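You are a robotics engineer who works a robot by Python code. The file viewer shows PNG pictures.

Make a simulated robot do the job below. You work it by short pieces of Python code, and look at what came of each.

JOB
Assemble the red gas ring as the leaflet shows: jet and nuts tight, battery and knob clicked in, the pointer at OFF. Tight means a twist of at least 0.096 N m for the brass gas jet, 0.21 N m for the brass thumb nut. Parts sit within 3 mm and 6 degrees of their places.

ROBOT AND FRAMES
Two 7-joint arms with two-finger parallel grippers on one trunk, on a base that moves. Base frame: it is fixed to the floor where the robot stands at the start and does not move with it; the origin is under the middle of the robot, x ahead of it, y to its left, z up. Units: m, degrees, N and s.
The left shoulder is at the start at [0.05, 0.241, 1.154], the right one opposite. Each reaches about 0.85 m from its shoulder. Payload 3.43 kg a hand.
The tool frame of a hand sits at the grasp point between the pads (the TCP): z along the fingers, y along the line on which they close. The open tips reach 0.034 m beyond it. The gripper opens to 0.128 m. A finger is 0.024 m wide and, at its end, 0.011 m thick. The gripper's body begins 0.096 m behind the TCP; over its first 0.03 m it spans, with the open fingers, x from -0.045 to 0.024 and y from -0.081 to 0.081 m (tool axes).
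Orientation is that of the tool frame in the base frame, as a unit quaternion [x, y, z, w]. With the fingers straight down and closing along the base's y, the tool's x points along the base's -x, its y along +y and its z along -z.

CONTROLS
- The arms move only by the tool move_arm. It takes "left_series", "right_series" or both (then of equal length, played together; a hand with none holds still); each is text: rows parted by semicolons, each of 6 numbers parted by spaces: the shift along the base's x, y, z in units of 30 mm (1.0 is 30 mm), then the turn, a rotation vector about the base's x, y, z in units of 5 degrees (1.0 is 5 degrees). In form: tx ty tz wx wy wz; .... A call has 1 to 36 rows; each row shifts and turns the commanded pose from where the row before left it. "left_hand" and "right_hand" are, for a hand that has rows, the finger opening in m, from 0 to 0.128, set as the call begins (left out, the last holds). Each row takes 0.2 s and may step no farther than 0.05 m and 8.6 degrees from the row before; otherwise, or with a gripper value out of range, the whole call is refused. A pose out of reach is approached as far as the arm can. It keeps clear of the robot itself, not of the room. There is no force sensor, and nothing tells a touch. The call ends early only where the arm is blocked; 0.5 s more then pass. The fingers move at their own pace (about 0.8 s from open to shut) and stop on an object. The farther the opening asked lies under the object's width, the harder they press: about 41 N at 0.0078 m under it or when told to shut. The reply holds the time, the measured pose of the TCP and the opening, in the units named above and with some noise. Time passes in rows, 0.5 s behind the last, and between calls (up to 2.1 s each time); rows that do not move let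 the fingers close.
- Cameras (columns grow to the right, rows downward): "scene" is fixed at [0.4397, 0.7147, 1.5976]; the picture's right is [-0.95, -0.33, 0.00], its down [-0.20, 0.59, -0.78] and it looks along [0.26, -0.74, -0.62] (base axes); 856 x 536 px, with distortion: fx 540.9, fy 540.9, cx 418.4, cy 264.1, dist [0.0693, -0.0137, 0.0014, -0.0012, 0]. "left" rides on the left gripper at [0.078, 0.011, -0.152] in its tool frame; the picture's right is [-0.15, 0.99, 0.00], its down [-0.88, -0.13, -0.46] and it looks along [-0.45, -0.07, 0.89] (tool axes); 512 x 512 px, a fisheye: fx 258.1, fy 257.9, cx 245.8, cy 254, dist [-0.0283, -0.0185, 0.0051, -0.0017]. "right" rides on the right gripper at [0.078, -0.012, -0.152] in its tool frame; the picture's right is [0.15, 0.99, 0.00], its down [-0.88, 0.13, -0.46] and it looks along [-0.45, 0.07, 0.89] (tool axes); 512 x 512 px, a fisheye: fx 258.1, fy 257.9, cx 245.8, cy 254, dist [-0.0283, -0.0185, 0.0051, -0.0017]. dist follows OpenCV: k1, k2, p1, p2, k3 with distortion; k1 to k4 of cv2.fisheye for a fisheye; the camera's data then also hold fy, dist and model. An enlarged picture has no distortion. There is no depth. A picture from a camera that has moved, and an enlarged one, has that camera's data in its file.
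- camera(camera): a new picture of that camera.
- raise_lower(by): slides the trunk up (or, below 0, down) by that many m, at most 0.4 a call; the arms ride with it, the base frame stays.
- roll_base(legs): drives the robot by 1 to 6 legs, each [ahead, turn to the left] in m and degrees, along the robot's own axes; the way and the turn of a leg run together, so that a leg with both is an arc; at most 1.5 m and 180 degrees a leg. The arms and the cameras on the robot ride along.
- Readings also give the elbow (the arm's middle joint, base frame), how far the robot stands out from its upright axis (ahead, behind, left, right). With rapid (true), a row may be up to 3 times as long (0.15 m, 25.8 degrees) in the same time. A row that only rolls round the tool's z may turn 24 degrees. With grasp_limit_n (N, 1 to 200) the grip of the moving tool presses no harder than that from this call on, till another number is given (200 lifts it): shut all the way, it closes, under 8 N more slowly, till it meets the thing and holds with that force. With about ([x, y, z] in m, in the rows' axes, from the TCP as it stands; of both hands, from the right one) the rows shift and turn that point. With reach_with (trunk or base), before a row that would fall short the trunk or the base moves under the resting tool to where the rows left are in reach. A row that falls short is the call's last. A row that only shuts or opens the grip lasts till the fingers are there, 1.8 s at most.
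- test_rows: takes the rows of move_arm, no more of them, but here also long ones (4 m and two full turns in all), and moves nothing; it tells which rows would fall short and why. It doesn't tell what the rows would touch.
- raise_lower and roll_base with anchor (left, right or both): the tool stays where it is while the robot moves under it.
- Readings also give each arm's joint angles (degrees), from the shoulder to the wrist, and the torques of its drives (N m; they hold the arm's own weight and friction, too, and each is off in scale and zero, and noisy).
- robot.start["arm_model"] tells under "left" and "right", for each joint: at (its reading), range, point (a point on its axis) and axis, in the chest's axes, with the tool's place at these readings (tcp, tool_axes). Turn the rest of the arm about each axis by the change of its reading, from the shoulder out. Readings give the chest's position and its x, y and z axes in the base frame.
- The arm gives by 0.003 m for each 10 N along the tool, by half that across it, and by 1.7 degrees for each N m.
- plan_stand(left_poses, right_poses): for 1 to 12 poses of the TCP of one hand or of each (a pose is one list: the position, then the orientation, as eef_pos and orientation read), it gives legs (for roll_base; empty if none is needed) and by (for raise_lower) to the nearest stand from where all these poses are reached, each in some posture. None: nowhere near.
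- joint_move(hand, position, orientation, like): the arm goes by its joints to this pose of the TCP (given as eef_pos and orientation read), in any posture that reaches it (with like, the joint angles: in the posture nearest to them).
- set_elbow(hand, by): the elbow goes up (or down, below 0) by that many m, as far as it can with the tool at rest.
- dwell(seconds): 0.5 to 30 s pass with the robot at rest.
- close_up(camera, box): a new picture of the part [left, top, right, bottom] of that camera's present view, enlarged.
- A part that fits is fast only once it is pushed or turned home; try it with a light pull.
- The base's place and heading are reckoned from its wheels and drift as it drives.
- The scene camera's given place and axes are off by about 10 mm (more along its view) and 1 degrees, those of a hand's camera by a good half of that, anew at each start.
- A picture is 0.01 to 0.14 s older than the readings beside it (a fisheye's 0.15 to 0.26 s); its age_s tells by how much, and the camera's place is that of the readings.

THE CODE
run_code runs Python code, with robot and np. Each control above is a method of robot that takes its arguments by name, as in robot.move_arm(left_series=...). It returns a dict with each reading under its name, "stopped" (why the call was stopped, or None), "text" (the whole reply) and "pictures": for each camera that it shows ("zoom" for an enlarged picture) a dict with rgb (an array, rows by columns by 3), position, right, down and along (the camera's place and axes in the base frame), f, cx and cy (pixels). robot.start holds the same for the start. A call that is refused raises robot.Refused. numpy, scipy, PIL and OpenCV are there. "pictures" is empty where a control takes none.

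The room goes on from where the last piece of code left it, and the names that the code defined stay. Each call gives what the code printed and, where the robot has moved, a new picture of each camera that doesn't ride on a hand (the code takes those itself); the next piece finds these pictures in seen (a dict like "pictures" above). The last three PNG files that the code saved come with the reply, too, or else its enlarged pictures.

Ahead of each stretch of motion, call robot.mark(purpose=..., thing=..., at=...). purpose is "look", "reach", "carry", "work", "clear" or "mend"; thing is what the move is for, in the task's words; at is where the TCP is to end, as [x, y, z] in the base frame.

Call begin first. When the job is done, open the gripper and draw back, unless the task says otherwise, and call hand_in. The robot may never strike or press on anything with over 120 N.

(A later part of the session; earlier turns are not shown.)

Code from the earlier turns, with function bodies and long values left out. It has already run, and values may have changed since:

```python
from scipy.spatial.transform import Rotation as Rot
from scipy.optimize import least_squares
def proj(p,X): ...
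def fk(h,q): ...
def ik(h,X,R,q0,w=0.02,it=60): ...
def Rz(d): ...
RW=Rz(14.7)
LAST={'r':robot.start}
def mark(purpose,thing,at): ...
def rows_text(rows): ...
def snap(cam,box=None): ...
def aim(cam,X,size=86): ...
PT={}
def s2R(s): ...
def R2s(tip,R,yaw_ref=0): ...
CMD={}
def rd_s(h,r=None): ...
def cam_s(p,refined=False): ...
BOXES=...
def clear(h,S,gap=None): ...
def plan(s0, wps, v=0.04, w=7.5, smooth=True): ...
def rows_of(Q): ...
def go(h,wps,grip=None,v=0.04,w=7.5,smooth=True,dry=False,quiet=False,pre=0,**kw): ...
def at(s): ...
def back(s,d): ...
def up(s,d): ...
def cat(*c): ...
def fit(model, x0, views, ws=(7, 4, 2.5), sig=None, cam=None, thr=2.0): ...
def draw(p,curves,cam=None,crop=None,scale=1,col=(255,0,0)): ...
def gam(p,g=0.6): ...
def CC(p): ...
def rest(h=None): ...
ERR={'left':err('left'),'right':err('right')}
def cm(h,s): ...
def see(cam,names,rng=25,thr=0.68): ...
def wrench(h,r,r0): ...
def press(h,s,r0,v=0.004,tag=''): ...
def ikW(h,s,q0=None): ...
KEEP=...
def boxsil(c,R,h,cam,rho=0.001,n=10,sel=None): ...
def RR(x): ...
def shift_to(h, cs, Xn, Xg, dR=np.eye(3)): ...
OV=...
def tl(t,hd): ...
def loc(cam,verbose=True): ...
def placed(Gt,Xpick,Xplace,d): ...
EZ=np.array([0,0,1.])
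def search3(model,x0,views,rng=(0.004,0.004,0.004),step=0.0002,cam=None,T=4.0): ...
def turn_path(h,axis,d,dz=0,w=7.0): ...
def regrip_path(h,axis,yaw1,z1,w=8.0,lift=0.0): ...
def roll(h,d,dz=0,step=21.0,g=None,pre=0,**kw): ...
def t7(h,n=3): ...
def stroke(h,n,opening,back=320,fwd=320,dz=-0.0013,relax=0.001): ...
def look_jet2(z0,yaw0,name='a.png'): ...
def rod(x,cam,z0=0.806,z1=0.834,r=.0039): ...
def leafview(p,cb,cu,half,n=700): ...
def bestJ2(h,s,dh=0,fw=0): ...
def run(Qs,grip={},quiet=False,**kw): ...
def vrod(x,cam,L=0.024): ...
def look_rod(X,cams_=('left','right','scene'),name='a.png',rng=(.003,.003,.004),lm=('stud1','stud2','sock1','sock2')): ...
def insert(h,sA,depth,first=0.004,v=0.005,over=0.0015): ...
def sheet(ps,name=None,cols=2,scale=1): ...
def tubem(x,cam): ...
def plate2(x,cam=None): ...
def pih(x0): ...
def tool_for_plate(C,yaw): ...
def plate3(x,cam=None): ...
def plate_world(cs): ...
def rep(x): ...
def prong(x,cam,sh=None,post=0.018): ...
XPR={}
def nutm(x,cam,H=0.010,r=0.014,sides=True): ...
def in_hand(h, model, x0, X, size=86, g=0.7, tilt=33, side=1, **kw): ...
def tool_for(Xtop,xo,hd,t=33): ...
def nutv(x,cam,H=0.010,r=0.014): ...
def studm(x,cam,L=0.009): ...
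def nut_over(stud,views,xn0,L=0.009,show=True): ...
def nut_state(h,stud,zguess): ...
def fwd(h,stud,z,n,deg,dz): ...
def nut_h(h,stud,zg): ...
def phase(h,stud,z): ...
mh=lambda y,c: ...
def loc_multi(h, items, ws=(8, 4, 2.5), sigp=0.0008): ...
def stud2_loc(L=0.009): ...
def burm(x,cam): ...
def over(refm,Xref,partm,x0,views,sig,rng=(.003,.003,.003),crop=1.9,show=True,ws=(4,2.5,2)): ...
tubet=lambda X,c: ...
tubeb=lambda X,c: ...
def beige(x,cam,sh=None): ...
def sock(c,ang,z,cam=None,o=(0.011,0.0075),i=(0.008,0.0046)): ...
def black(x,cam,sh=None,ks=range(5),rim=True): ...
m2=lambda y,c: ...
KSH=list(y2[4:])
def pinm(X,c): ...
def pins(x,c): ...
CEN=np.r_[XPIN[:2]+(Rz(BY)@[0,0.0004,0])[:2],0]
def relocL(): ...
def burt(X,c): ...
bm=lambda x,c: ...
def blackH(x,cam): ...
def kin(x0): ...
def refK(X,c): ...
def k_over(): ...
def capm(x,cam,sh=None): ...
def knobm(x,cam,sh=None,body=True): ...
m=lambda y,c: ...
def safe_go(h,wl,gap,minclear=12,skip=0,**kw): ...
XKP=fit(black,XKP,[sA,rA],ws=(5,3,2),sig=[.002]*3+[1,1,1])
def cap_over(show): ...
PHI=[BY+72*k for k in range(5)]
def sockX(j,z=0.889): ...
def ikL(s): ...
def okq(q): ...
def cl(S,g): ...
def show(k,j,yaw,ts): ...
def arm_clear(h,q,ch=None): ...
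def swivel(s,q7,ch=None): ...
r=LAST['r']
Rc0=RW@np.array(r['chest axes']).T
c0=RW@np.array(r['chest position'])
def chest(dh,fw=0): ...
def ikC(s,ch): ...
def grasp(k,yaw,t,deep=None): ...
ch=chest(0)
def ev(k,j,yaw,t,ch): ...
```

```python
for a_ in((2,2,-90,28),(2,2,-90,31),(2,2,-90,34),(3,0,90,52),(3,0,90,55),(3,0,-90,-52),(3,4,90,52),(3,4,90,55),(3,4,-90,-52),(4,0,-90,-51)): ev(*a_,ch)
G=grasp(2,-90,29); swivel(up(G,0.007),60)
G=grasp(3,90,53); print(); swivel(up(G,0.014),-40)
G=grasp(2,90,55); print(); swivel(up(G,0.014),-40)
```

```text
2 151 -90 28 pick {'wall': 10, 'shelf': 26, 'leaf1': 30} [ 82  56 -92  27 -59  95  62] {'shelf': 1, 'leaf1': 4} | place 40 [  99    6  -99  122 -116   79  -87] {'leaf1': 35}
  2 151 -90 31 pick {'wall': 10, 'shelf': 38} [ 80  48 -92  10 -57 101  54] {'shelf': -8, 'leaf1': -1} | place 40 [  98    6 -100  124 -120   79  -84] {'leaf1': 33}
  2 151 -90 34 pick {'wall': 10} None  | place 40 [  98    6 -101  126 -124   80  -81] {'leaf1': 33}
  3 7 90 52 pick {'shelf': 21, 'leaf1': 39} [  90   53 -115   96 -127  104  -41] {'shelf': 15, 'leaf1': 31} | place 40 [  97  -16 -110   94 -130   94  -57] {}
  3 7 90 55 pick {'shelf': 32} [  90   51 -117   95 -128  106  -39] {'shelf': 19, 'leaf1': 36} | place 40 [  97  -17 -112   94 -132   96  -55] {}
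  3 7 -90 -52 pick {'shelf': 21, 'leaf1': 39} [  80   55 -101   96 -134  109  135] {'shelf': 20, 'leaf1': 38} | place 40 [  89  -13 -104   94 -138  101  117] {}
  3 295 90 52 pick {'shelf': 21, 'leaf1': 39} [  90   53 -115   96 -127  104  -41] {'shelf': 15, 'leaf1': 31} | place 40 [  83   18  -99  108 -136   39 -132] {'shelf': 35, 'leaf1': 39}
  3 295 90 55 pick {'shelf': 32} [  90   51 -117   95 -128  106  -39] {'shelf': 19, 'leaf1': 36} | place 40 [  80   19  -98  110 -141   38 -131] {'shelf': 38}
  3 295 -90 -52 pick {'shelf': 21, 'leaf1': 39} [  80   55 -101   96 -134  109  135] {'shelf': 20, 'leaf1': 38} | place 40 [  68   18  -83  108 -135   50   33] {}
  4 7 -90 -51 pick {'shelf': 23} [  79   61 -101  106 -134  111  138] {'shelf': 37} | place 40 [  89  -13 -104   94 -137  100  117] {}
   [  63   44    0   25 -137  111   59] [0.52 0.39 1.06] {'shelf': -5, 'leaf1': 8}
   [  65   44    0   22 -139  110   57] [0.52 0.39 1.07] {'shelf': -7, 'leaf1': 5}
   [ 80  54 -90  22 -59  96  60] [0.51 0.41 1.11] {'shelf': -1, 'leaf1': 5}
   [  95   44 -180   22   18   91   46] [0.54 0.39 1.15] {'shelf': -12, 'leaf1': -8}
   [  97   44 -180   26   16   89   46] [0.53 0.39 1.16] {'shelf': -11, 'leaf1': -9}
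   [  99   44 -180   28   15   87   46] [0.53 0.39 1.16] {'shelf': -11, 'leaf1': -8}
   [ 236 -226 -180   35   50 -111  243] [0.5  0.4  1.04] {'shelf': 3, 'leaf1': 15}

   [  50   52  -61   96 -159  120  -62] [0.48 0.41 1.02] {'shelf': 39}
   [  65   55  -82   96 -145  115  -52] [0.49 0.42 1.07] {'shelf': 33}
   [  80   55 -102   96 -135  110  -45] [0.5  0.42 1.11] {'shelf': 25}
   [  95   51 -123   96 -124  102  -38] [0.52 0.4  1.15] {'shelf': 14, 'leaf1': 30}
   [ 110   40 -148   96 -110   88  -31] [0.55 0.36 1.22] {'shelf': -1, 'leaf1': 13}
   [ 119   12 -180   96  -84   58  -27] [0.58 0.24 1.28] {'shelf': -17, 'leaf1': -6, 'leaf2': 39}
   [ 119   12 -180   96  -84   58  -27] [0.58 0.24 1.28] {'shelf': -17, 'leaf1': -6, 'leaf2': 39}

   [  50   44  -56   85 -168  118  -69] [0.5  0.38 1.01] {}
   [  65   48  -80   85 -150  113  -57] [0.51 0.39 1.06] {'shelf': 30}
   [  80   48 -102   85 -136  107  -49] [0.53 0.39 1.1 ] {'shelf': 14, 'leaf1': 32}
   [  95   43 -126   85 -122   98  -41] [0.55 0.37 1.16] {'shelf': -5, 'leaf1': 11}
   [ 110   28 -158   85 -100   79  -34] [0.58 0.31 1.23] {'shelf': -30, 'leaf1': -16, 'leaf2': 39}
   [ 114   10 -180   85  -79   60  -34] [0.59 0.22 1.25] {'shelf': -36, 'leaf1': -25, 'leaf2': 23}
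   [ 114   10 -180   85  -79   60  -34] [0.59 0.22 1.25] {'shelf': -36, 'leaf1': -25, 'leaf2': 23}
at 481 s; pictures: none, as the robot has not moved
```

```python
PSH=[0.0403,0.0078,0.0118,0.014]; PH=0.052
def hit(P,o,box):
    c,R,h=box; a=(P-c)@R; d=(o-c)@R-a; d=np.where(np.abs(d)<1e-12,1e-12,d); t1=(-h-a)/d; t2=(h-a)/d
    lo=np.minimum(t1,t2).max(1); hi=np.maximum(t1,t2).min(1); return (hi>np.maximum(lo,0))&(lo<1)
def hand_boxes(h,s=None,gap=None):
    s=rd_s(h) if s is None else s; R=s2R(s); g=(LAST['r'][h+'_finger_gap'] if gap is None else gap)/2; B=[]
    for sg in(-1,1):
        B.append((s[:3]+R@[0,sg*(g+.0058),-.021],R,np.array([.013,.0062,.0225])))
        B.append((s[:3]+R@[0,sg*(g+.009),-.087],R,np.array([.0135,.0095,.046])))
    B.append((s[:3]+R@[0,0,-.155],R,np.array([.026,.068,.028]))); return B
def prong_boxes(x,m=0.0):
    L,W,H,PW=PSH; R=RR(x); c=np.array(x[:3])
    return [(c+R@[L/2-PW/2,0,-H/2],R,np.array([L/2,W/2,H/2])+m),(c+R@[0,0,-PH/2],R,np.array([PW/2,W/2,PH/2])+m)]
def cyl_boxes(X,r,z0,z1): return [(np.r_[X[:2],(z0+z1)/2],Rz(a),np.array([r*.97,r*.26,(z1-z0)/2])) for a in range(0,180,30)]
DONE={}
def world_boxes(): return cyl_boxes(PT['bur2'],.031,.848,.864)+cyl_boxes(PT['bur2'],.027,.864,.872)+sum([prong_boxes(x,0.0005) for x in DONE.values()],[])
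def prongE(x,cam,sels,ins=0.0):
    L,W,H,PW=PSH; R=RR(x); c=np.array(x[:3]); hp=(PH-H-ins)/2
    A=[(c+R@[L/2-PW/2,0,-H/2],[L/2,W/2,H/2],0.0012),(c+R@[0,0,-H-hp],[PW/2,W/2,hp],0.0008)]
    if sels is None:
        sels=[]
        for i,(cc,h,_) in enumerate(A):
            o=R.T@(cam['position']-cc); S=[]
            for k in range(3):
                u,v=[m for m in range(3) if m!=k]
                for si in(-1,1):
                    for sj in(-1,1):
                        if (si*o[u]>h[u])!=(sj*o[v]>h[v]) and not(i==1 and k!=2 and (sj>0 or ins>0)): S.append((k,si,sj))
            sels.append(S)
        return sels
    return cat(*[boxsil(cc,R,h,cam,rho=rho,n=14,sel=S) for (cc,h,rho),S in zip(A,sels) if S])
def masked(model,x0,views,boxes,cam=None,prep=None):
    # freezes, per view, which model points are in sight
    cam=cam or CC; M={}
    for p in views:
        c=cam(p); ex=prep(x0,c) if prep else None; P,T=model(x0,c,ex); m=np.ones(len(P),bool)
        for b in boxes: m&=~hit(P,c['position'],b)
        M[id(p)]=(ex,m)
    def cam2(p): c=cam(p); c['vid']=id(p); return c
    def m2(x,c):
        ex,m=M[c['vid']]; P,T=model(x,c,ex); return P[m],T[m]
    return m2,cam2
def fit_prong(x0,views,boxes,sig,ins=0.0,cam=None,rng=(.002,.002,.002),ws=(5,3,2)):
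    m,c2=masked(lambda x,c,ex:prongE(x,c,ex,ins),x0,views,boxes+prong_boxes(x0,-0.0013),cam,prep=lambda x,c:prongE(x,c,None,ins))
    x1=search3(m,x0,views,rng=rng,step=0.00025,cam=c2) if rng else x0
    x=fit(m,x1,views,ws=ws,cam=c2,sig=sig); ims=[]
    for p in views:
        P=prongE(x,c2(p),prongE(x,c2(p),None))[0]; uv=proj(c2(p),P); sz=max(110,int(np.ptp(uv,axis=0).max()*1.5))
        ims.append(draw(p,m(x,c2(p)),cam=c2,crop=sz))
    return x,ims
G=grasp(5,90,10); ERR['left'][:3]=[-0.0002,-0.0006,0.001]; s0=CMD['left']
wl=[(up(back(s0,0.008),0.012),0.012),np.r_[0.655,-0.14,0.905,-42,tl(18,-42)],np.r_[0.615,0.08,0.905,10,6,0],np.r_[0.62,0.33,0.885,68,2,7],np.r_[0.634,0.435,0.862,90,0,10],(cm('left',back(G,0.03)),0.014)]
Q=go('left',wl,v=0.04,pre=2,dry=True,grip=0.064)
print([min(arm_clear('left',ikW('left',s,[88,50,-95,100,-95,75,-100])[0])[0].values(),default=40) for s in Q[::2]])
```

```text
rows 26 clear {'shelf': 16, 'leaf1': 18} every row is in reach
[29, 29, 30, 34, 40, 40, 40, 40, 40, 40, 40, 40, 39, 35]
at 481 s; pictures: scene
```

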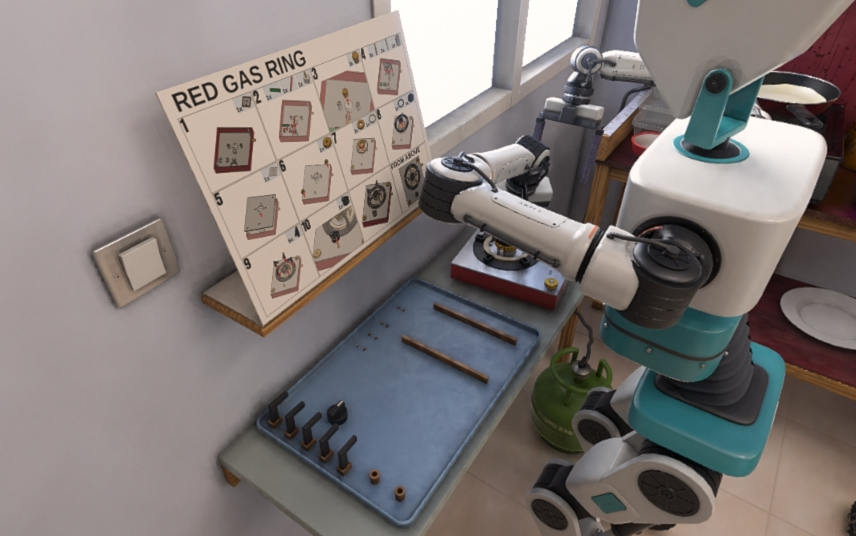

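```python
mark('reach','prong',at(G))
go('left',[(up(back(s0,0.008),0.012),0.012),np.r_[0.662,-0.17,0.90,-48,tl(20,-48)]],v=0.025,pre=2,grip=0.062,quiet=True)
safe_go('left',wl[2:],0.03,v=0.04,grip=0.022); rest()
def look_prong(k,x0=None,ins=0.012):
    relocL(); x0=XPR[k] if x0 is None else x0
    a=gam(aim('left',x0[:3]+[0,-0.01,-0.012],110),.55); b=gam(aim('scene',x0[:3]+[0,-0.01,-0.012],90),.55)
    others=sum([prong_boxes(XPR[j],0.0005) for j in LEFT if j!=k],[]); hb=hand_boxes('left')
    xs,i1=fit_prong(x0,[b],hb+others,[.0003,.0003,.0001,1,1,1],ins,rng=None); print('scene: moved',np.round((xs-x0)*[1000,1000,1000,1,1,1],1),fit.info)
    xl,i2=fit_prong(x0,[a],hb+others,[.002,.002,.0006,.5,.2,.2],ins,rng=(.003,.003,.0005)); print('hand: seen off',np.round((xl-x0)*[1000,1000,1000,1,1,1],1),fit.info)
    cs=cam_s(a,True); cs[:3]-=xl[:3]-x0[:3]; cs[3]-=xl[3]-x0[3]; ERR['left']=cs-CMD['left']; print('true-cmd',np.round(ERR['left']*[1000,1000,1000,1,1,1],1))
    return cs,i1+i2
LEFT={1,2,3,4,5}
cs,ims=look_prong(5); sheet(ims+[gam(aim('scene',CEN+[0,0,0.85],90),.7)],cols=3,scale=0.75)
```

```text
rows 22 clear {'shelf': 16, 'leaf1': 18}
Traceback (most recent call last):
  File "code175", line 4, in safe_go
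    return go(h,wl,**kw)
  File "code26", line 88, in go
    return run({h:Q},{h:grip},quiet,**kw)
  File "code86", line 8, in run
    r=_run(Qs,grip,quiet,**kw)
  File "code26", line 81, in run
    for h in Qs: show(h,r)
                 ~~~~^^^^^
TypeError: show() missing 2 required positional arguments: 'yaw' and 'ts'
at 488 s; pictures: scene
```

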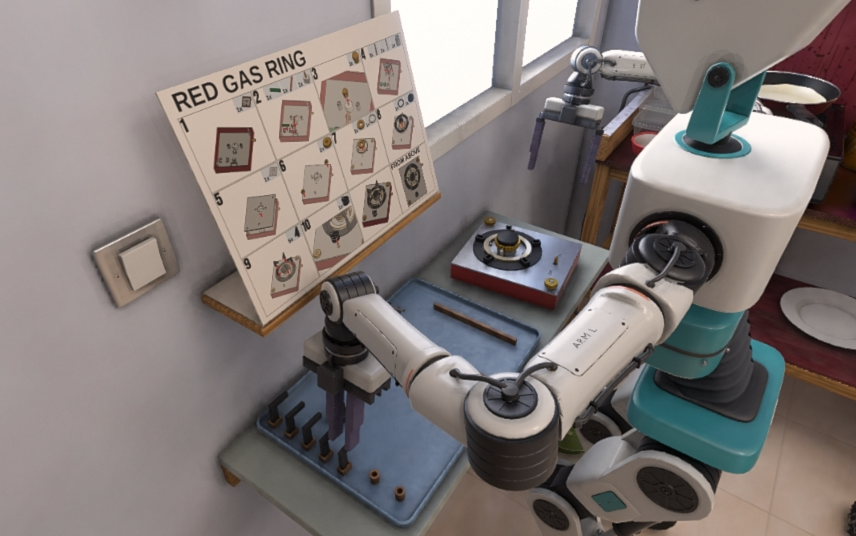

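```python
def show(h,r): print(h,'t',r['time'],'stopped',r['stopped'],'\n cmd',CMD[h],'\n rd ',rd_s(h,r),'gap',r[h+'_finger_gap'],'\n q',r[h+'_joint angles'],'elbow',RW@np.array(r[h+'_elbow']))
r=rest(); show('left',r)
def look_prong(k,x0=None,ins=0.012):
    relocL(); x0=XPR[k] if x0 is None else x0
    a=gam(aim('left',x0[:3]+[0,-0.01,-0.012],110),.55); b=gam(aim('scene',x0[:3]+[0,-0.01,-0.012],90),.55)
    others=sum([prong_boxes(XPR[j],0.0005) for j in LEFT if j!=k],[]); hb=hand_boxes('left')
    xs,i1=fit_prong(x0,[b],hb+others,[.0003,.0003,.0001,1,1,1],ins,rng=None); print('scene: moved',np.round((xs-x0)*[1000,1000,1000,1,1,1],1),fit.info)
    xl,i2=fit_prong(x0,[a],hb+others,[.002,.002,.0006,.5,.2,.2],ins,rng=(.003,.003,.0005)); print('hand: seen off',np.round((xl-x0)*[1000,1000,1000,1,1,1],1),fit.info)
    cs=cam_s(a,True); cs[:3]-=xl[:3]-x0[:3]; cs[3]-=xl[3]-x0[3]; ERR['left']=cs-CMD['left']; print('true-cmd',np.round(ERR['left']*[1000,1000,1000,1,1,1],1))
    return cs,i1+i2
LEFT={1,2,3,4,5}
cs,ims=look_prong(5); sheet(ims+[gam(aim('scene',CEN+[0,0,0.85],90),.7)],cols=3,scale=0.75)
```

```text
left t 488.6 stopped None 
 cmd [ 0.6367  0.443   0.851  90.      0.     10.    ] 
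 rd  [ 0.6364  0.4417  0.8532 89.7741  0.1814 10.1625] gap 0.022 
 q [103.3, 86.5, -110.6, 106.6, -100.8, 86.5, -67.3] elbow [0.3535 0.4888 1.1562]
scene: moved [-0.7  0.1 -0.   2.   1.  -0.1] (61, 0.17)
hand: seen off [-0.6 -0.6  0.4  0.  -0.   0.1] (89, 0.11)
true-cmd [ 0.3 -0.   1.7 -0.2  0.2  0.3]
at 489 s; pictures: scene, v097.png
```

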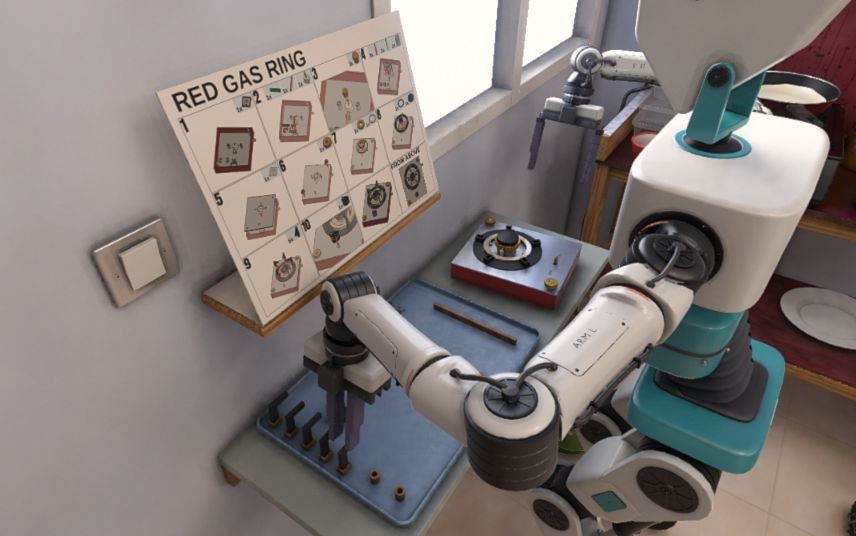

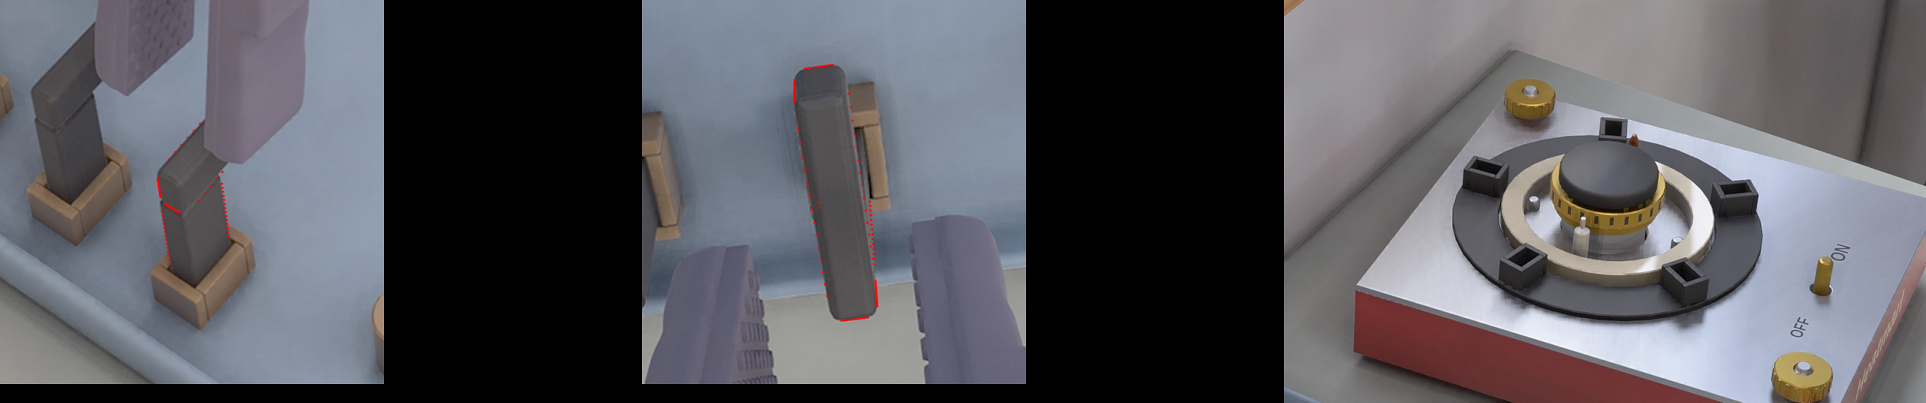

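```python
def pick_prong(k,G,n=22,app=0.008,x0=None):
    x0=XPR[k] if x0 is None else x0
    sg=cm('left',G); sg[3]-=np.clip(ERR['left'][3],-1,1)*0
    go('left',[back(sg,app),(sg,0.005)],v=0.011,quiet=True); r0=rest()
    cs,ims=look_prong(k,x0); d=(cs-G)[:3]; print('off',np.round(d*1000,1))
    y=s2R(G)[:,1]; dy=y*(d@y); s=CMD['left'].copy()
    if np.linalg.norm(dy)>0.0007: s[:3]-=dy*0.8
    r0=run({'left':np.array([CMD['left'],s,s,s,s])},{'left':0.0},quiet=True,grasp_limit_n=n); print('gap',r0['left_finger_gap'])
    cs[:3]-=dy
    return cs,r0,ims
def prong_in_hand(xw,cs):
    R=s2R(cs); return R.T@(xw[:3]-cs[:3]),R.T@RR(xw)
def prong_world(ih,cs):
    R=s2R(cs); Rp=R@ih[1]; n=Rp[:,2]; rv=np.cross(EZ,n); Rt=Rot.from_rotvec(rv/max(np.linalg.norm(rv),1e-12)*np.arcsin(np.linalg.norm(rv))); Rq=Rt.as_matrix().T@Rp
    return np.r_[cs[:3]+R@ih[0],np.degrees(np.arctan2(Rq[1,0],Rq[0,0])),np.degrees(Rt.as_rotvec()[:2])]
def tool_for_prong(ih,X,yawp,yaw0):
    R=Rz(yawp)@ih[1].T; return R2s(np.array(X)-R@ih[0],R,yaw0)
cs,r0,ims=pick_prong(5,G)
IH=prong_in_hand(XPR[5],cs); LEFT.discard(5)
mark('carry','prong',at(tool_for_prong(IH,sockX(3),PHI[3]+180,223)))
s=CMD['left']; r=go('left',[(up(s,0.014),0.007),(s+[-0.002,-0.004,0.026,0,0,0],0.015)],quiet=True); r=rest(); print(wrench('left',r,r0))
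def check_hand(ih,extra=()):
    relocL(); a=gam(aim('left',prong_world(ih,rd_s('left'))[:3]+[0,0,-0.015],110),.55); cs=cam_s(a,True); x0=prong_world(ih,cs)
    vs=[a]+[gam(aim(c,x0[:3]+[0,0,-0.02],90),.55) for c in extra]
    x,ims=fit_prong(x0,vs,hand_boxes('left',cs),[.001,.001,.001,1,1,1],rng=(.001,.001,.001)); print('in hand moved',np.round((x-x0)*[1000,1000,1000,1,1,1],1),fit.info,'pose',x[3:].round(1)); return x,cs,ims
x,cs,im2=check_hand(IH,['scene']); sheet(ims+im2,cols=4,scale=0.9)
```

```text
scene: moved [-0.7  0.1 -0.   0.5  0.9  0.1] (49, 0.23)
hand: seen off [ 0.1  0.5 -0.1 -0.1  0.   0.1] (82, 0.13)
true-cmd [ 0.4 -0.7  2.1 -0.1  0.1  0.2]
off [ 0.1 -0.7  0.4]
gap 0.0077
[-0.2 -0.2  1. ]
in hand moved [ 0.3 -0.2  0.  -0.4 -0.2 -0.2] (104, 0.12) pose [-90.7   0.1  -0.1]
at 494 s; pictures: scene, v098.png
```

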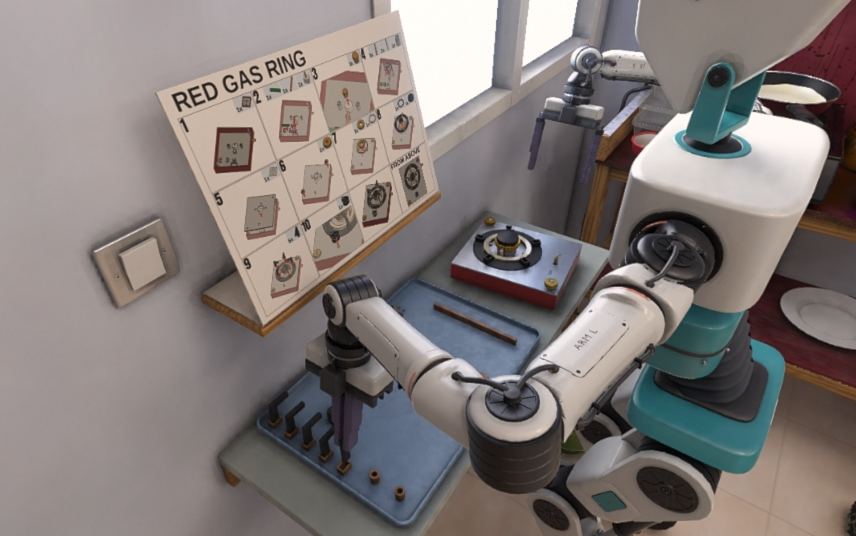

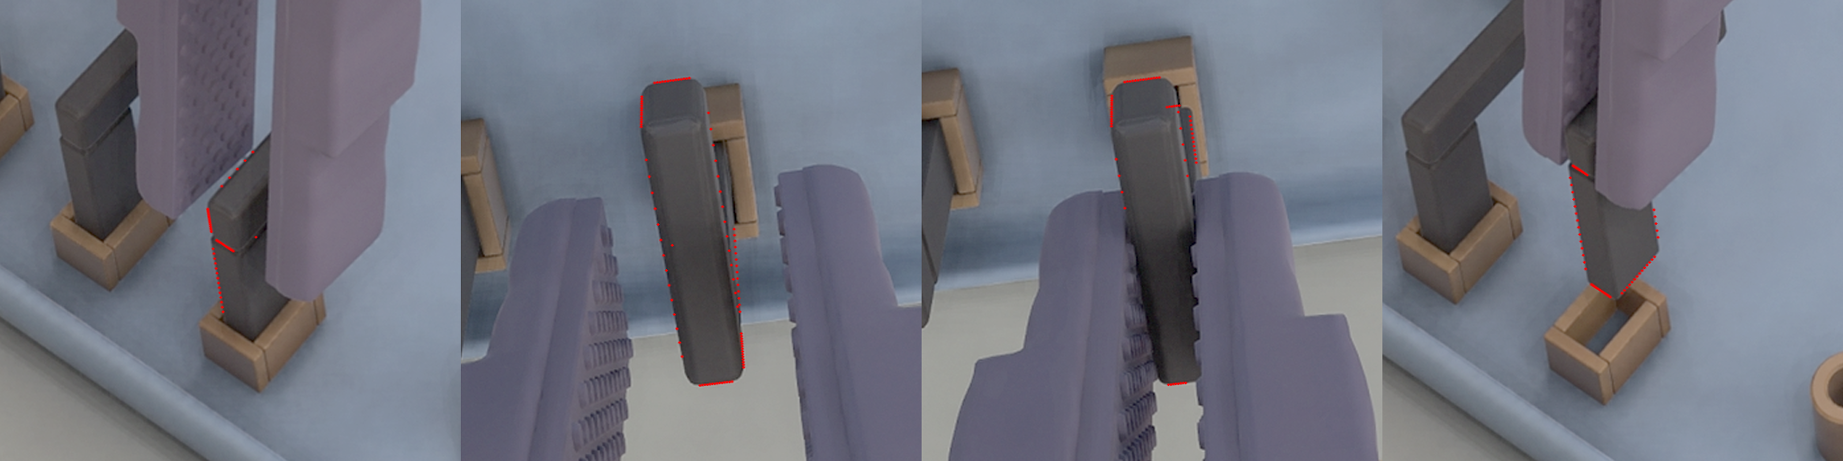

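```python
IH=prong_in_hand(x,cs); KEEP['h5']=[gam(aim('scene',[0.6365,0.451,0.795],90),.55),gam(aim('left',[0.6365,0.451,0.795],86),.55)]
ZS=XKP[2]
def path_ok(wl,gap,v,minc=12,skip=0,q0=None):
    Q=plan(CMD['left'],wl,v,7.5); c={k:v for k,v in clear('left',Q[skip:],gap).items() if k!='table'}; q=np.array(LAST['r']['left_joint angles']); ac=40; qs=[]
    for s in Q[1:]:
        q,e,_=ikW('left',s,q); ac=min([ac]+list(arm_clear('left',q)[0].values())); qs.append(q)
    qs=np.array(qs); t=robot.test_rows(left_series=rows_text(rows_of(Q)[:36]))['text']
    print('rows',len(Q)-1,'hand',c,'arm',ac,'J2 min',qs[:,1].min(),'J4 max',qs[:,3].max(),'J6',qs[:,5].min(),qs[:,5].max(),'J7',qs[:,6].min(),qs[:,6].max(),t)
    return min([40]+list(c.values()))>=minc and ac>=minc and 'every row' in t
def prong_over(j,ih,show=True,ins=0.0,scene=False):
    see('right',['stud2'],thr=0.6); loc('right',verbose=False); OV.clear(); relocL()
    S=sockX(j,ZS); p0=snap('left'); cs=cam_s(p0,True); x0=prong_world(ih,cs)
    occ=hand_boxes('left',cs)+hand_boxes('right')+world_boxes()
    vs=[]; ims=[]
    for cam,big,sm in(('left',250,120),('right',130,86))+((('scene',100,90),) if scene else ()):
        try: B=gam(aim(cam,np.r_[XKP[:2],ZS],big),.6); A=gam(aim(cam,S+[0,0,0.018],sm),.55)
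        except robot.Refused: print(cam,'refused'); continue
        m,c2=masked(lambda y,c,ex:black(y,c,rim=False),XKP,[B,A],occ+prong_boxes(x0,0.001))
        mm=lambda y,c:m(np.r_[y[:3],XKP[3]+y[3],XKP[4:]],c)
        if len(m(XKP,c2(B))[0])<40: print(cam,'sees too little'); continue
        y=search3(mm,np.r_[XKP[:3],0],[B],rng=(.0025,.0025,.0001),step=0.00025,cam=c2)
        y=fit(mm,y,[B,A],ws=(4,2.5,2),cam=c2,sig=[.002,.002,.0007 if cam=='left' else .0002,.5]); 
        Sv=y[:3]+Rz(PHI[j]+y[3])@[KSH[1],0,0]; A['shift']=S-Sv; print(cam,'ring seen off',np.round((y[:3]-XKP[:3])*1000,1),'yaw',round(y[3],2),fit.info); vs.append(A)
        if cam=='left': cs[:3]+=A['shift']; x0=prong_world(ih,cs); ERR['left']=cs-CMD['left']
    def camS(p): c=CC(p); c['position']=c['position']+p['shift']; return c
    x,ims=fit_prong(x0,vs,hand_boxes('left',cs)+hand_boxes('right')+world_boxes(),[.0006,.0006,.0006,.5,.5,.5],ins,cam=camS,rng=(.0012,.0012,.0012))
    F=Rz(-PHI[j]); bt=lambda x:np.round(F@(x[:3]-RR(x)[:,2]*PH-S)*1000,1)
    print('foot - socket (radial, tangential, up): by hand',bt(x0),'fitted',bt(x),'yaw off',round((x[3]-PHI[j])%360-180,1),'tilt',x[4:].round(1),fit.info)
    if show:
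        out=[]
        for p,im in zip(vs,ims):
            out.append(draw(p,cat(prongE(x,camS(p),prongE(x,camS(p),None)),sock(S,PHI[j],ZS,o=KSH[3:5],i=KSH[5:7])),cam=camS,crop=420 if p['cam']=='left' else 300))
        sheet(out,cols=len(out),scale=1.5 if len(out)<3 else 1.2)
    return x,cs
J=3; ERR['left'][:3]=[-0.0005,-0.0008,0.001]
sN=tool_for_prong(IH,sockX(J,ZS+PH+0.007),PHI[J]+180,223); print(sN)
wl=[np.r_[0.625,0.39,0.885,100,tl(10,100)],np.r_[0.60,0.15,0.91,145,tl(10,145)],np.r_[0.598,-0.10,0.915,198,tl(10,198)],np.r_[0.612,-0.215,0.912,sN[3:]],(cm('left',sN),0.012)]
if path_ok(wl,0.008,0.035):
    go('left',wl,v=0.035); rest(); x,cs=prong_over(J,IH)
```

```text
[  0.6167  -0.2271   0.8958 223.1056  -7.3912  -6.8204]
rows 24 hand {'shelf': -17, 'leaf1': -10, 'leaf2': 33} arm 30 J2 min -10 J4 max 121 J6 76 99 J7 -65 125 every row is in reach
at 494 s; pictures: scene, 2055_zoom.png, 2057_zoom.png
```

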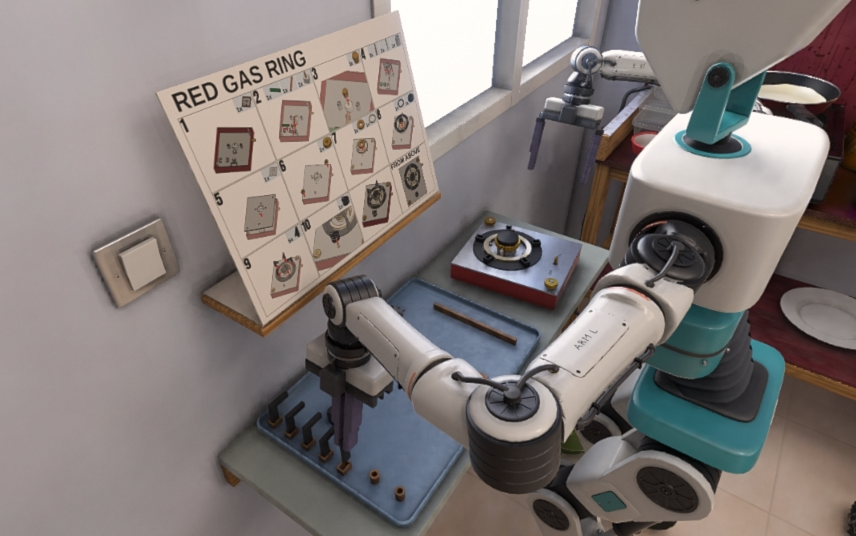

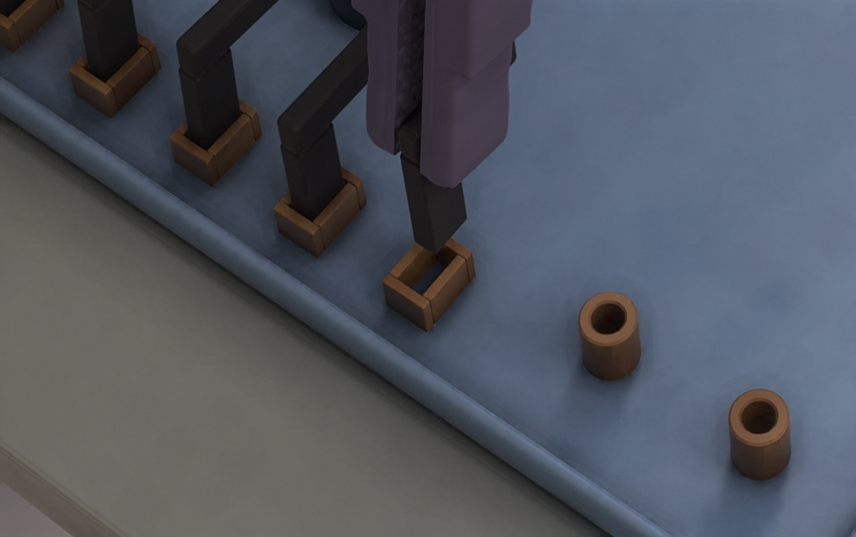

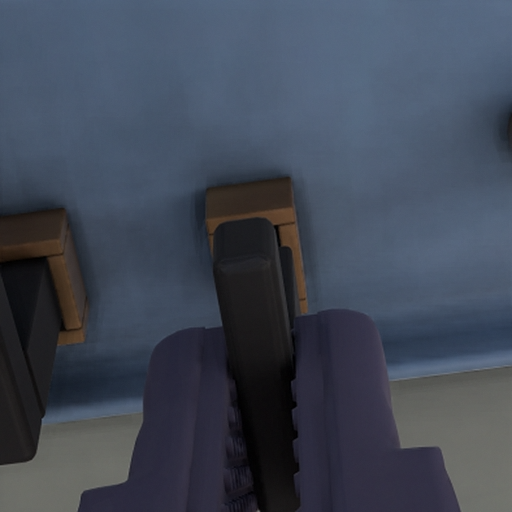

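```python
wl=[np.r_[0.612,0.39,0.88,96,tl(10,96)],np.r_[0.565,0.16,0.905,125,tl(10,125)],np.r_[0.565,-0.03,0.915,165,tl(10,165)],np.r_[0.59,-0.16,0.915,205,tl(10,205)],np.r_[0.613,-0.22,0.911,sN[3:]],(cm('left',sN),0.012)]
if path_ok(wl,0.008,0.035):
    go('left',wl,v=0.035); rest(); x,cs=prong_over(J,IH)
```

```text
rows 26 hand {'shelf': 18, 'leaf1': 21} arm 37 J2 min -10 J4 max 130 J6 76 99 J7 -66 125 every row is in reach
left t 499.8 stopped None 
 cmd [  0.6172  -0.2263   0.8948 223.1056  -7.3912  -6.8204] 
 rd  [  0.6153  -0.2253   0.8957 222.9399  -7.6393  -6.8223] gap 0.0077 
 q [104.7, -10.9, -106.1, 73.5, -61.3, 71.2, 122.5] elbow [0.5908 0.0941 1.2239]
0.97 [3 3] stud2 280.4 256.3 r 2.99 (47, 0.06)
left ring seen off [-0.6  0.7 -0.6] yaw 0.06 (204, 0.12)
right ring seen off [ 0.4  1.2 -1.1] yaw -0.08 (134, 0.17)
foot - socket (radial, tangential, up): by hand [ 0.4 -1.3  7.6] fitted [ 0.5 -0.7  7.7] yaw off -1.0 tilt [-0.9 -0.2] (101, 0.36)
at 500 s; pictures: scene, v099.png
```

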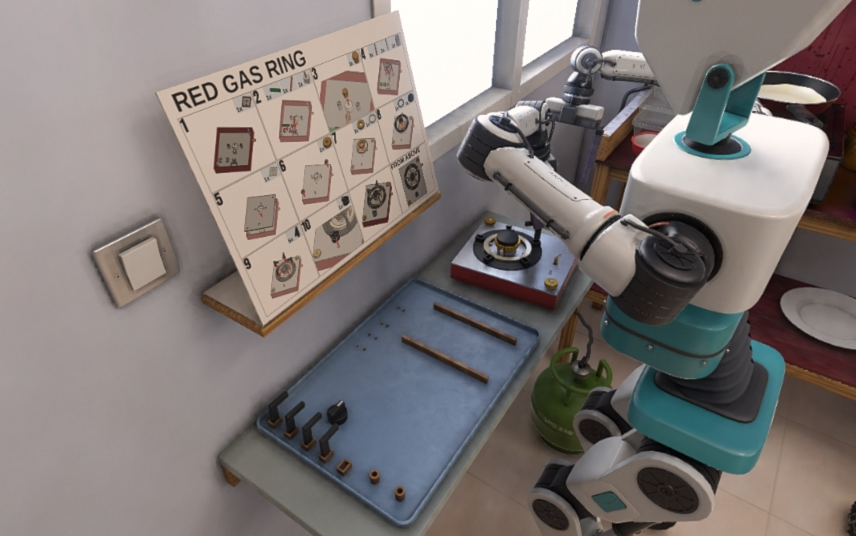

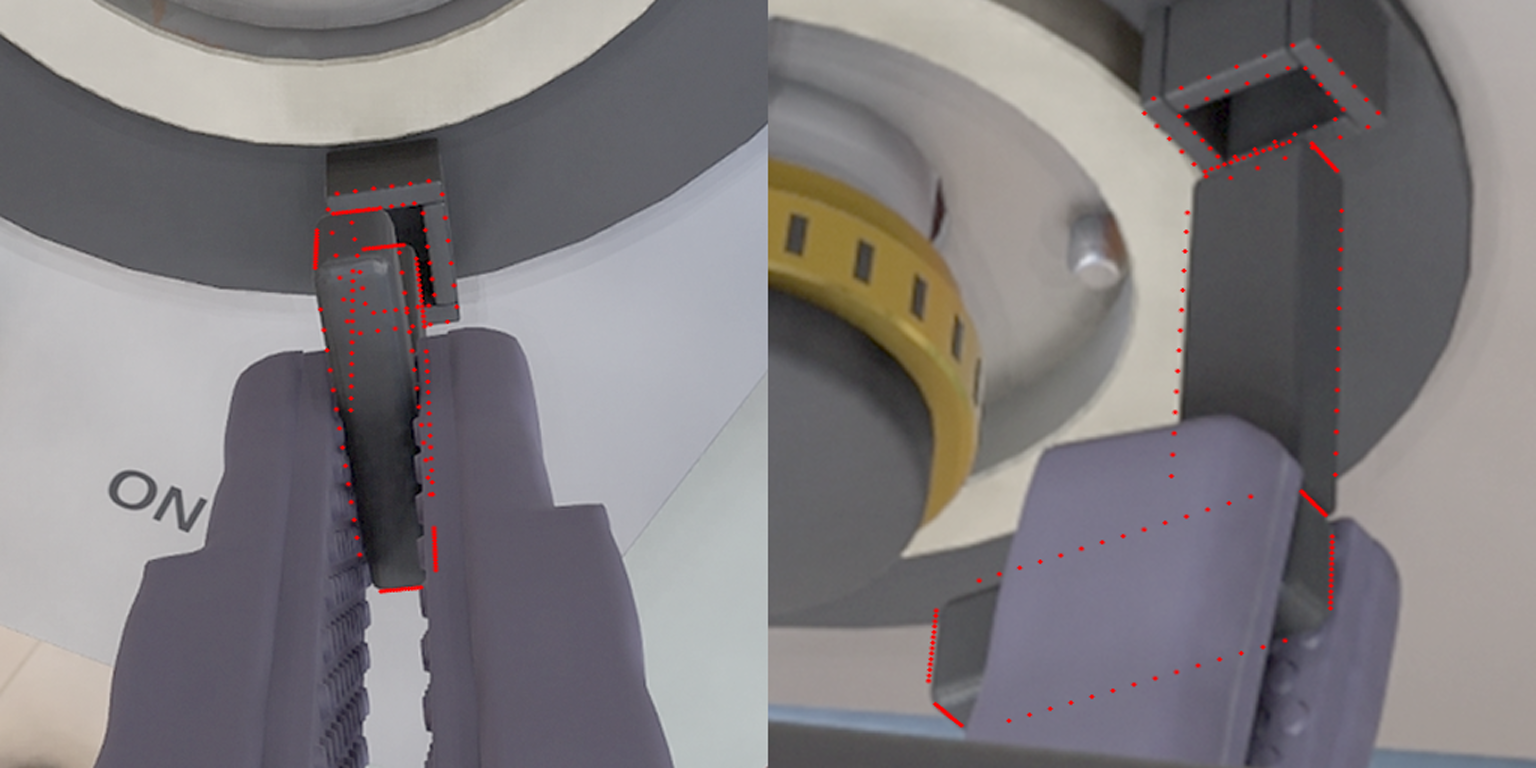

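```python
def foot(x): return x[:3]-RR(x)[:,2]*PH
def step_to(j,x,cs,height,gain=1.0,level=False,v=0.003,lead=True,S=None):
    S=sockX(j,ZS) if S is None else S; f=foot(x); d=np.r_[(S-f)[:2]*gain,S[2]+height-f[2]]
    s=CMD['left']+np.r_[d,0,0,0]
    if level:
        dR=Rot.from_rotvec(-np.radians([x[4],x[5],0])*0.7).as_matrix(); s=shift_to('left',cs,f,f+d,dR)
    wl=[(s,v)]
    if lead and d[2]<-0.003:
        s1=s.copy(); s1[2]=CMD['left'][2]-0.0006; wl=[(s1,0.0012),(s,v)]
    return go('left',wl,quiet=True)
step_to(J,x,cs,0.0018,lead=False); r0=rest(); x,cs=prong_over(J,IH)
```

```text
0.96 [3 3] stud2 280.4 256.2 r 2.99 (46, 0.06)
left ring seen off [-1.   0.6 -0.8] yaw 0.14 (187, 0.12)
right ring seen off [ 0.4  1.2 -1.2] yaw -0.03 (105, 0.18)
foot - socket (radial, tangential, up): by hand [-0.9  0.8  1.5] fitted [-0.8  0.7  1.6] yaw off -1.3 tilt [-0.5  0.4] (111, 0.28)
at 502 s; pictures: scene, v100.png
```

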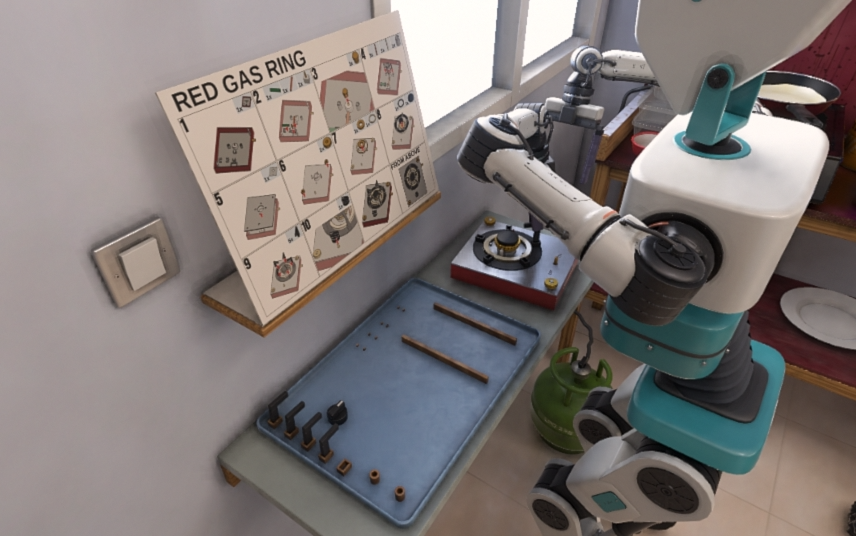

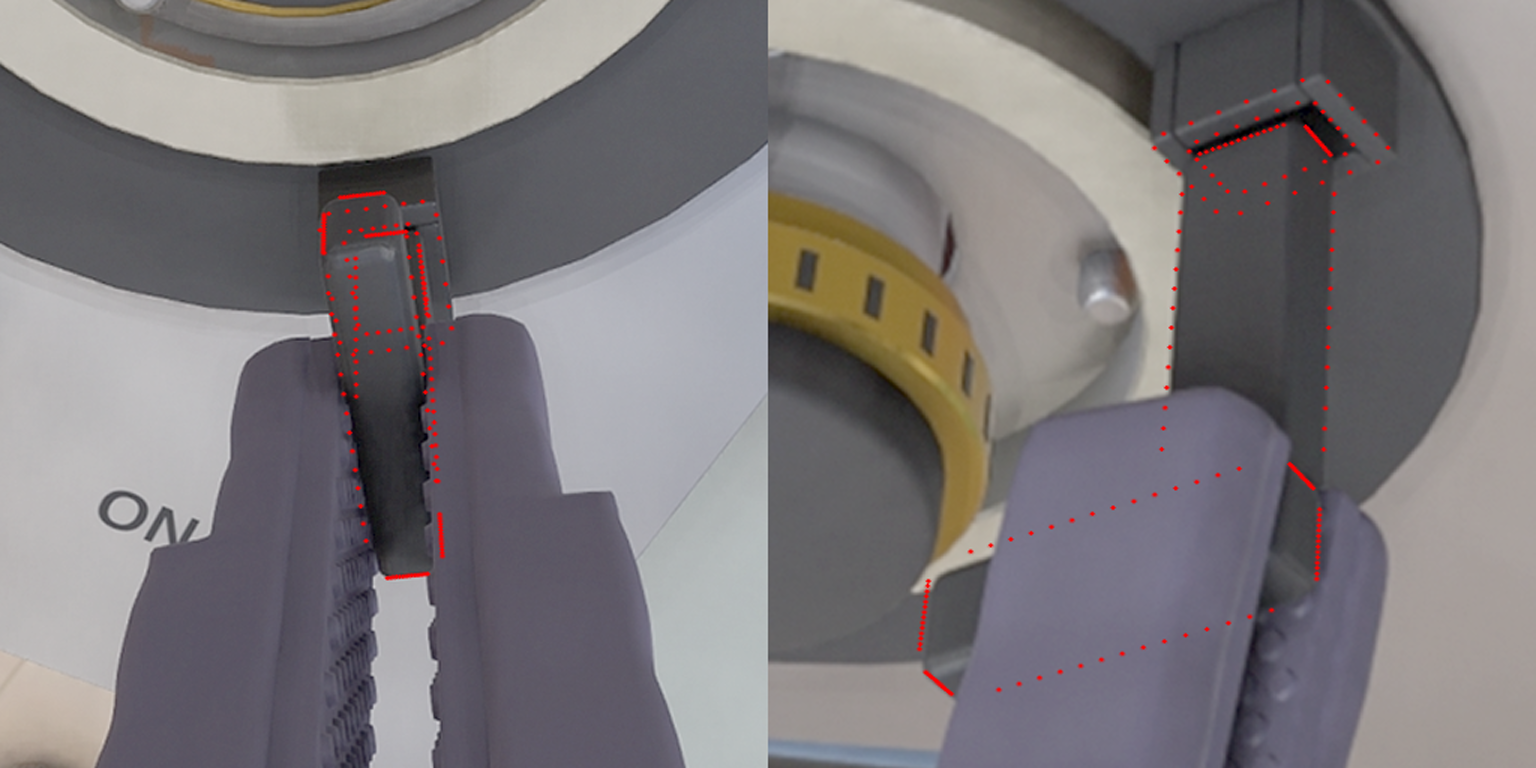

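```python
def enter(j,x,cs,r0,ih,gain=0.65,depth=0.0130,S=None):
    e0=(rd_s('left',r0)-CMD['left'])[2]; h0=foot(x)[2]-(sockX(j,ZS) if S is None else S)[2]
    r=step_to(j,x,cs,-0.0032,gain,v=0.002,S=S); F=wrench('left',r,r0); e=(rd_s('left',r)-CMD['left'])[2]-e0; print('enter F',F,'lag',round(e*1000,1))
    if F[2]<-3.5 or (F[2]<-2 and e>0.0015): print('caught'); rest(); return False
    r=go('left',[up(CMD['left'],-(depth-0.0032+0.0008))],v=0.0035,quiet=True); r=rest(); print('seat F',wrench('left',r,r0),'lag',round(((rd_s('left',r)-CMD['left'])[2]-e0)*1000,1)); return True
ok=enter(J,x,cs,r0,IH); x,cs=prong_over(J,IH,ins=0.014 if ok else 0.003)
```

```text
enter F [ 0.3 -0.3  0.6] lag -0.4
seat F [-0.  -0.3 -0.5] lag 2.1
0.96 [3 3] stud2 280.3 256.2 r 2.98 (44, 0.06)
left ring seen off [-0.9  0.6  0.3] yaw 0.15 (173, 0.11)
right ring seen off [ 0.4  1.1 -1.1] yaw -0.01 (111, 0.16)
foot - socket (radial, tangential, up): by hand [ -0.4  -0.3 -12.8] fitted [ -0.1  -0.3 -12.7] yaw off -0.8 tilt [-0.3  0.5] (75, 0.2)
at 505 s; pictures: scene, v101.png
```

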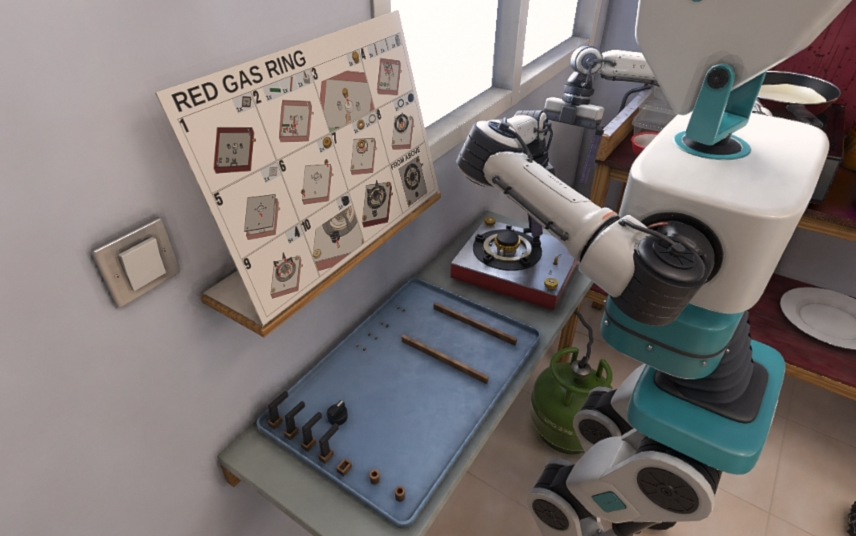

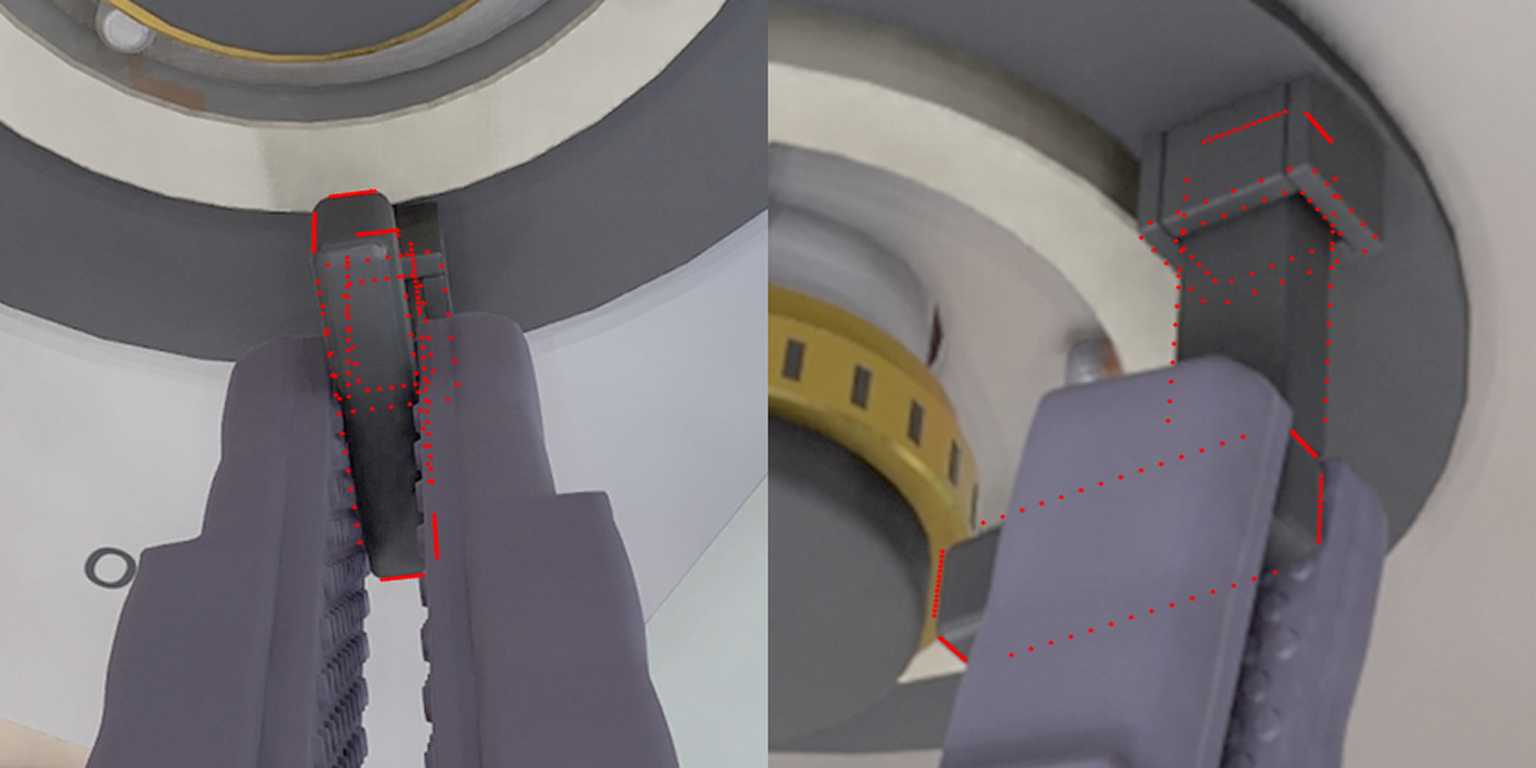

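```python
r=press('left',up(CMD['left'],-0.0013),r0,v=0.002)
DONE[J]=x.copy()
G=grasp(4,90,52); print(G); ERR['left'][:3]=[0.0002,-0.0005,0.0015]; s0=CMD['left']
w1=[(up(s0,0.022),0.012)]
w2=[np.r_[0.595,-0.16,0.915,200,tl(10,200)],np.r_[0.565,-0.02,0.91,160,tl(13,160)],np.r_[0.58,0.17,0.885,118,tl(28,118)],np.r_[0.63,0.33,0.865,96,tl(47,96)],np.r_[0.668,0.40,0.856,90,0,52],(cm('left',up(back(G,0.022),0.011)),0.015)]
print(path_ok(w1+w2,0.022,0.04))
```

```text
cmd z 0.8722 rd-cmd [-1.3  0.7  4.  -0.2 -0.1  0.1] F [ 0.3 -1.2 -5.1] gap 0.0077 t7 -0.03 None
[ 0.6766  0.4474  0.8299 90.      0.     52.    ]
rows 28 hand {'shelf': 5, 'leaf1': 12} arm 18 J2 min -11 J4 max 116 J6 71 105 J7 -33 124 every row is in reach
False
at 506 s; pictures: scene
```

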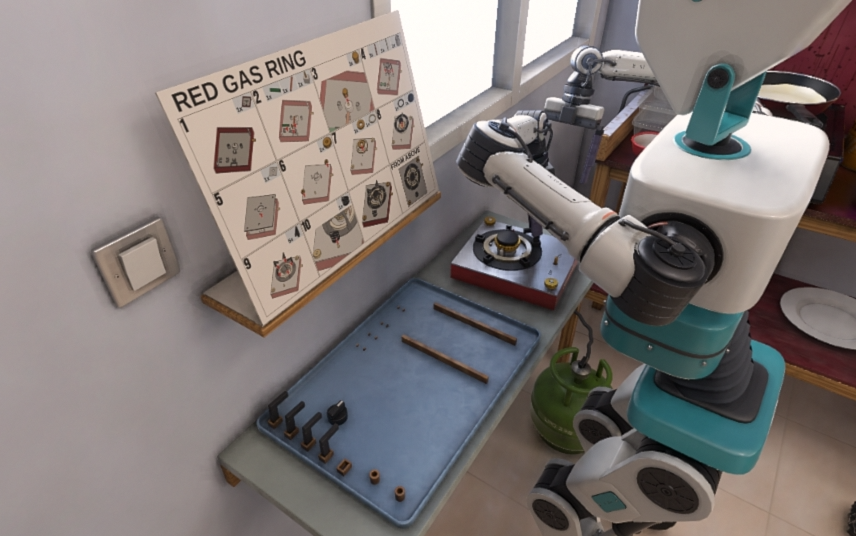

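```python
PG=G+[0,-0.05,0.006,0,0,0]
w2=[np.r_[0.59,-0.16,0.915,198,tl(10,198)],np.r_[0.548,-0.02,0.90,155,tl(13,155)],np.r_[0.555,0.15,0.868,115,tl(27,115)],np.r_[0.605,0.30,0.845,95,tl(46,95)],np.r_[0.662,0.378,0.838,90,0,52],(cm('left',PG),0.015)]
print(path_ok(w1+w2,0.022,0.04))
Q=plan(CMD['left'],w1+w2,0.04); print([min([40]+[v for k,v in clear('left',[s],0.022).items() if k!='table']) for s in Q])
```

```text
rows 28 hand {'shelf': 35} arm 36 J2 min -11 J4 max 120 J6 71 104 J7 -27 124 every row is in reach
True
[40, 40, 40, 40, 40, 40, 40, 40, 40, 40, 40, 40, 40, 40, 40, 40, 40, 40, 40, 40, 39, 37, 38, 39, 37, 36, 36, 35, 35]
at 506 s; pictures: scene
```

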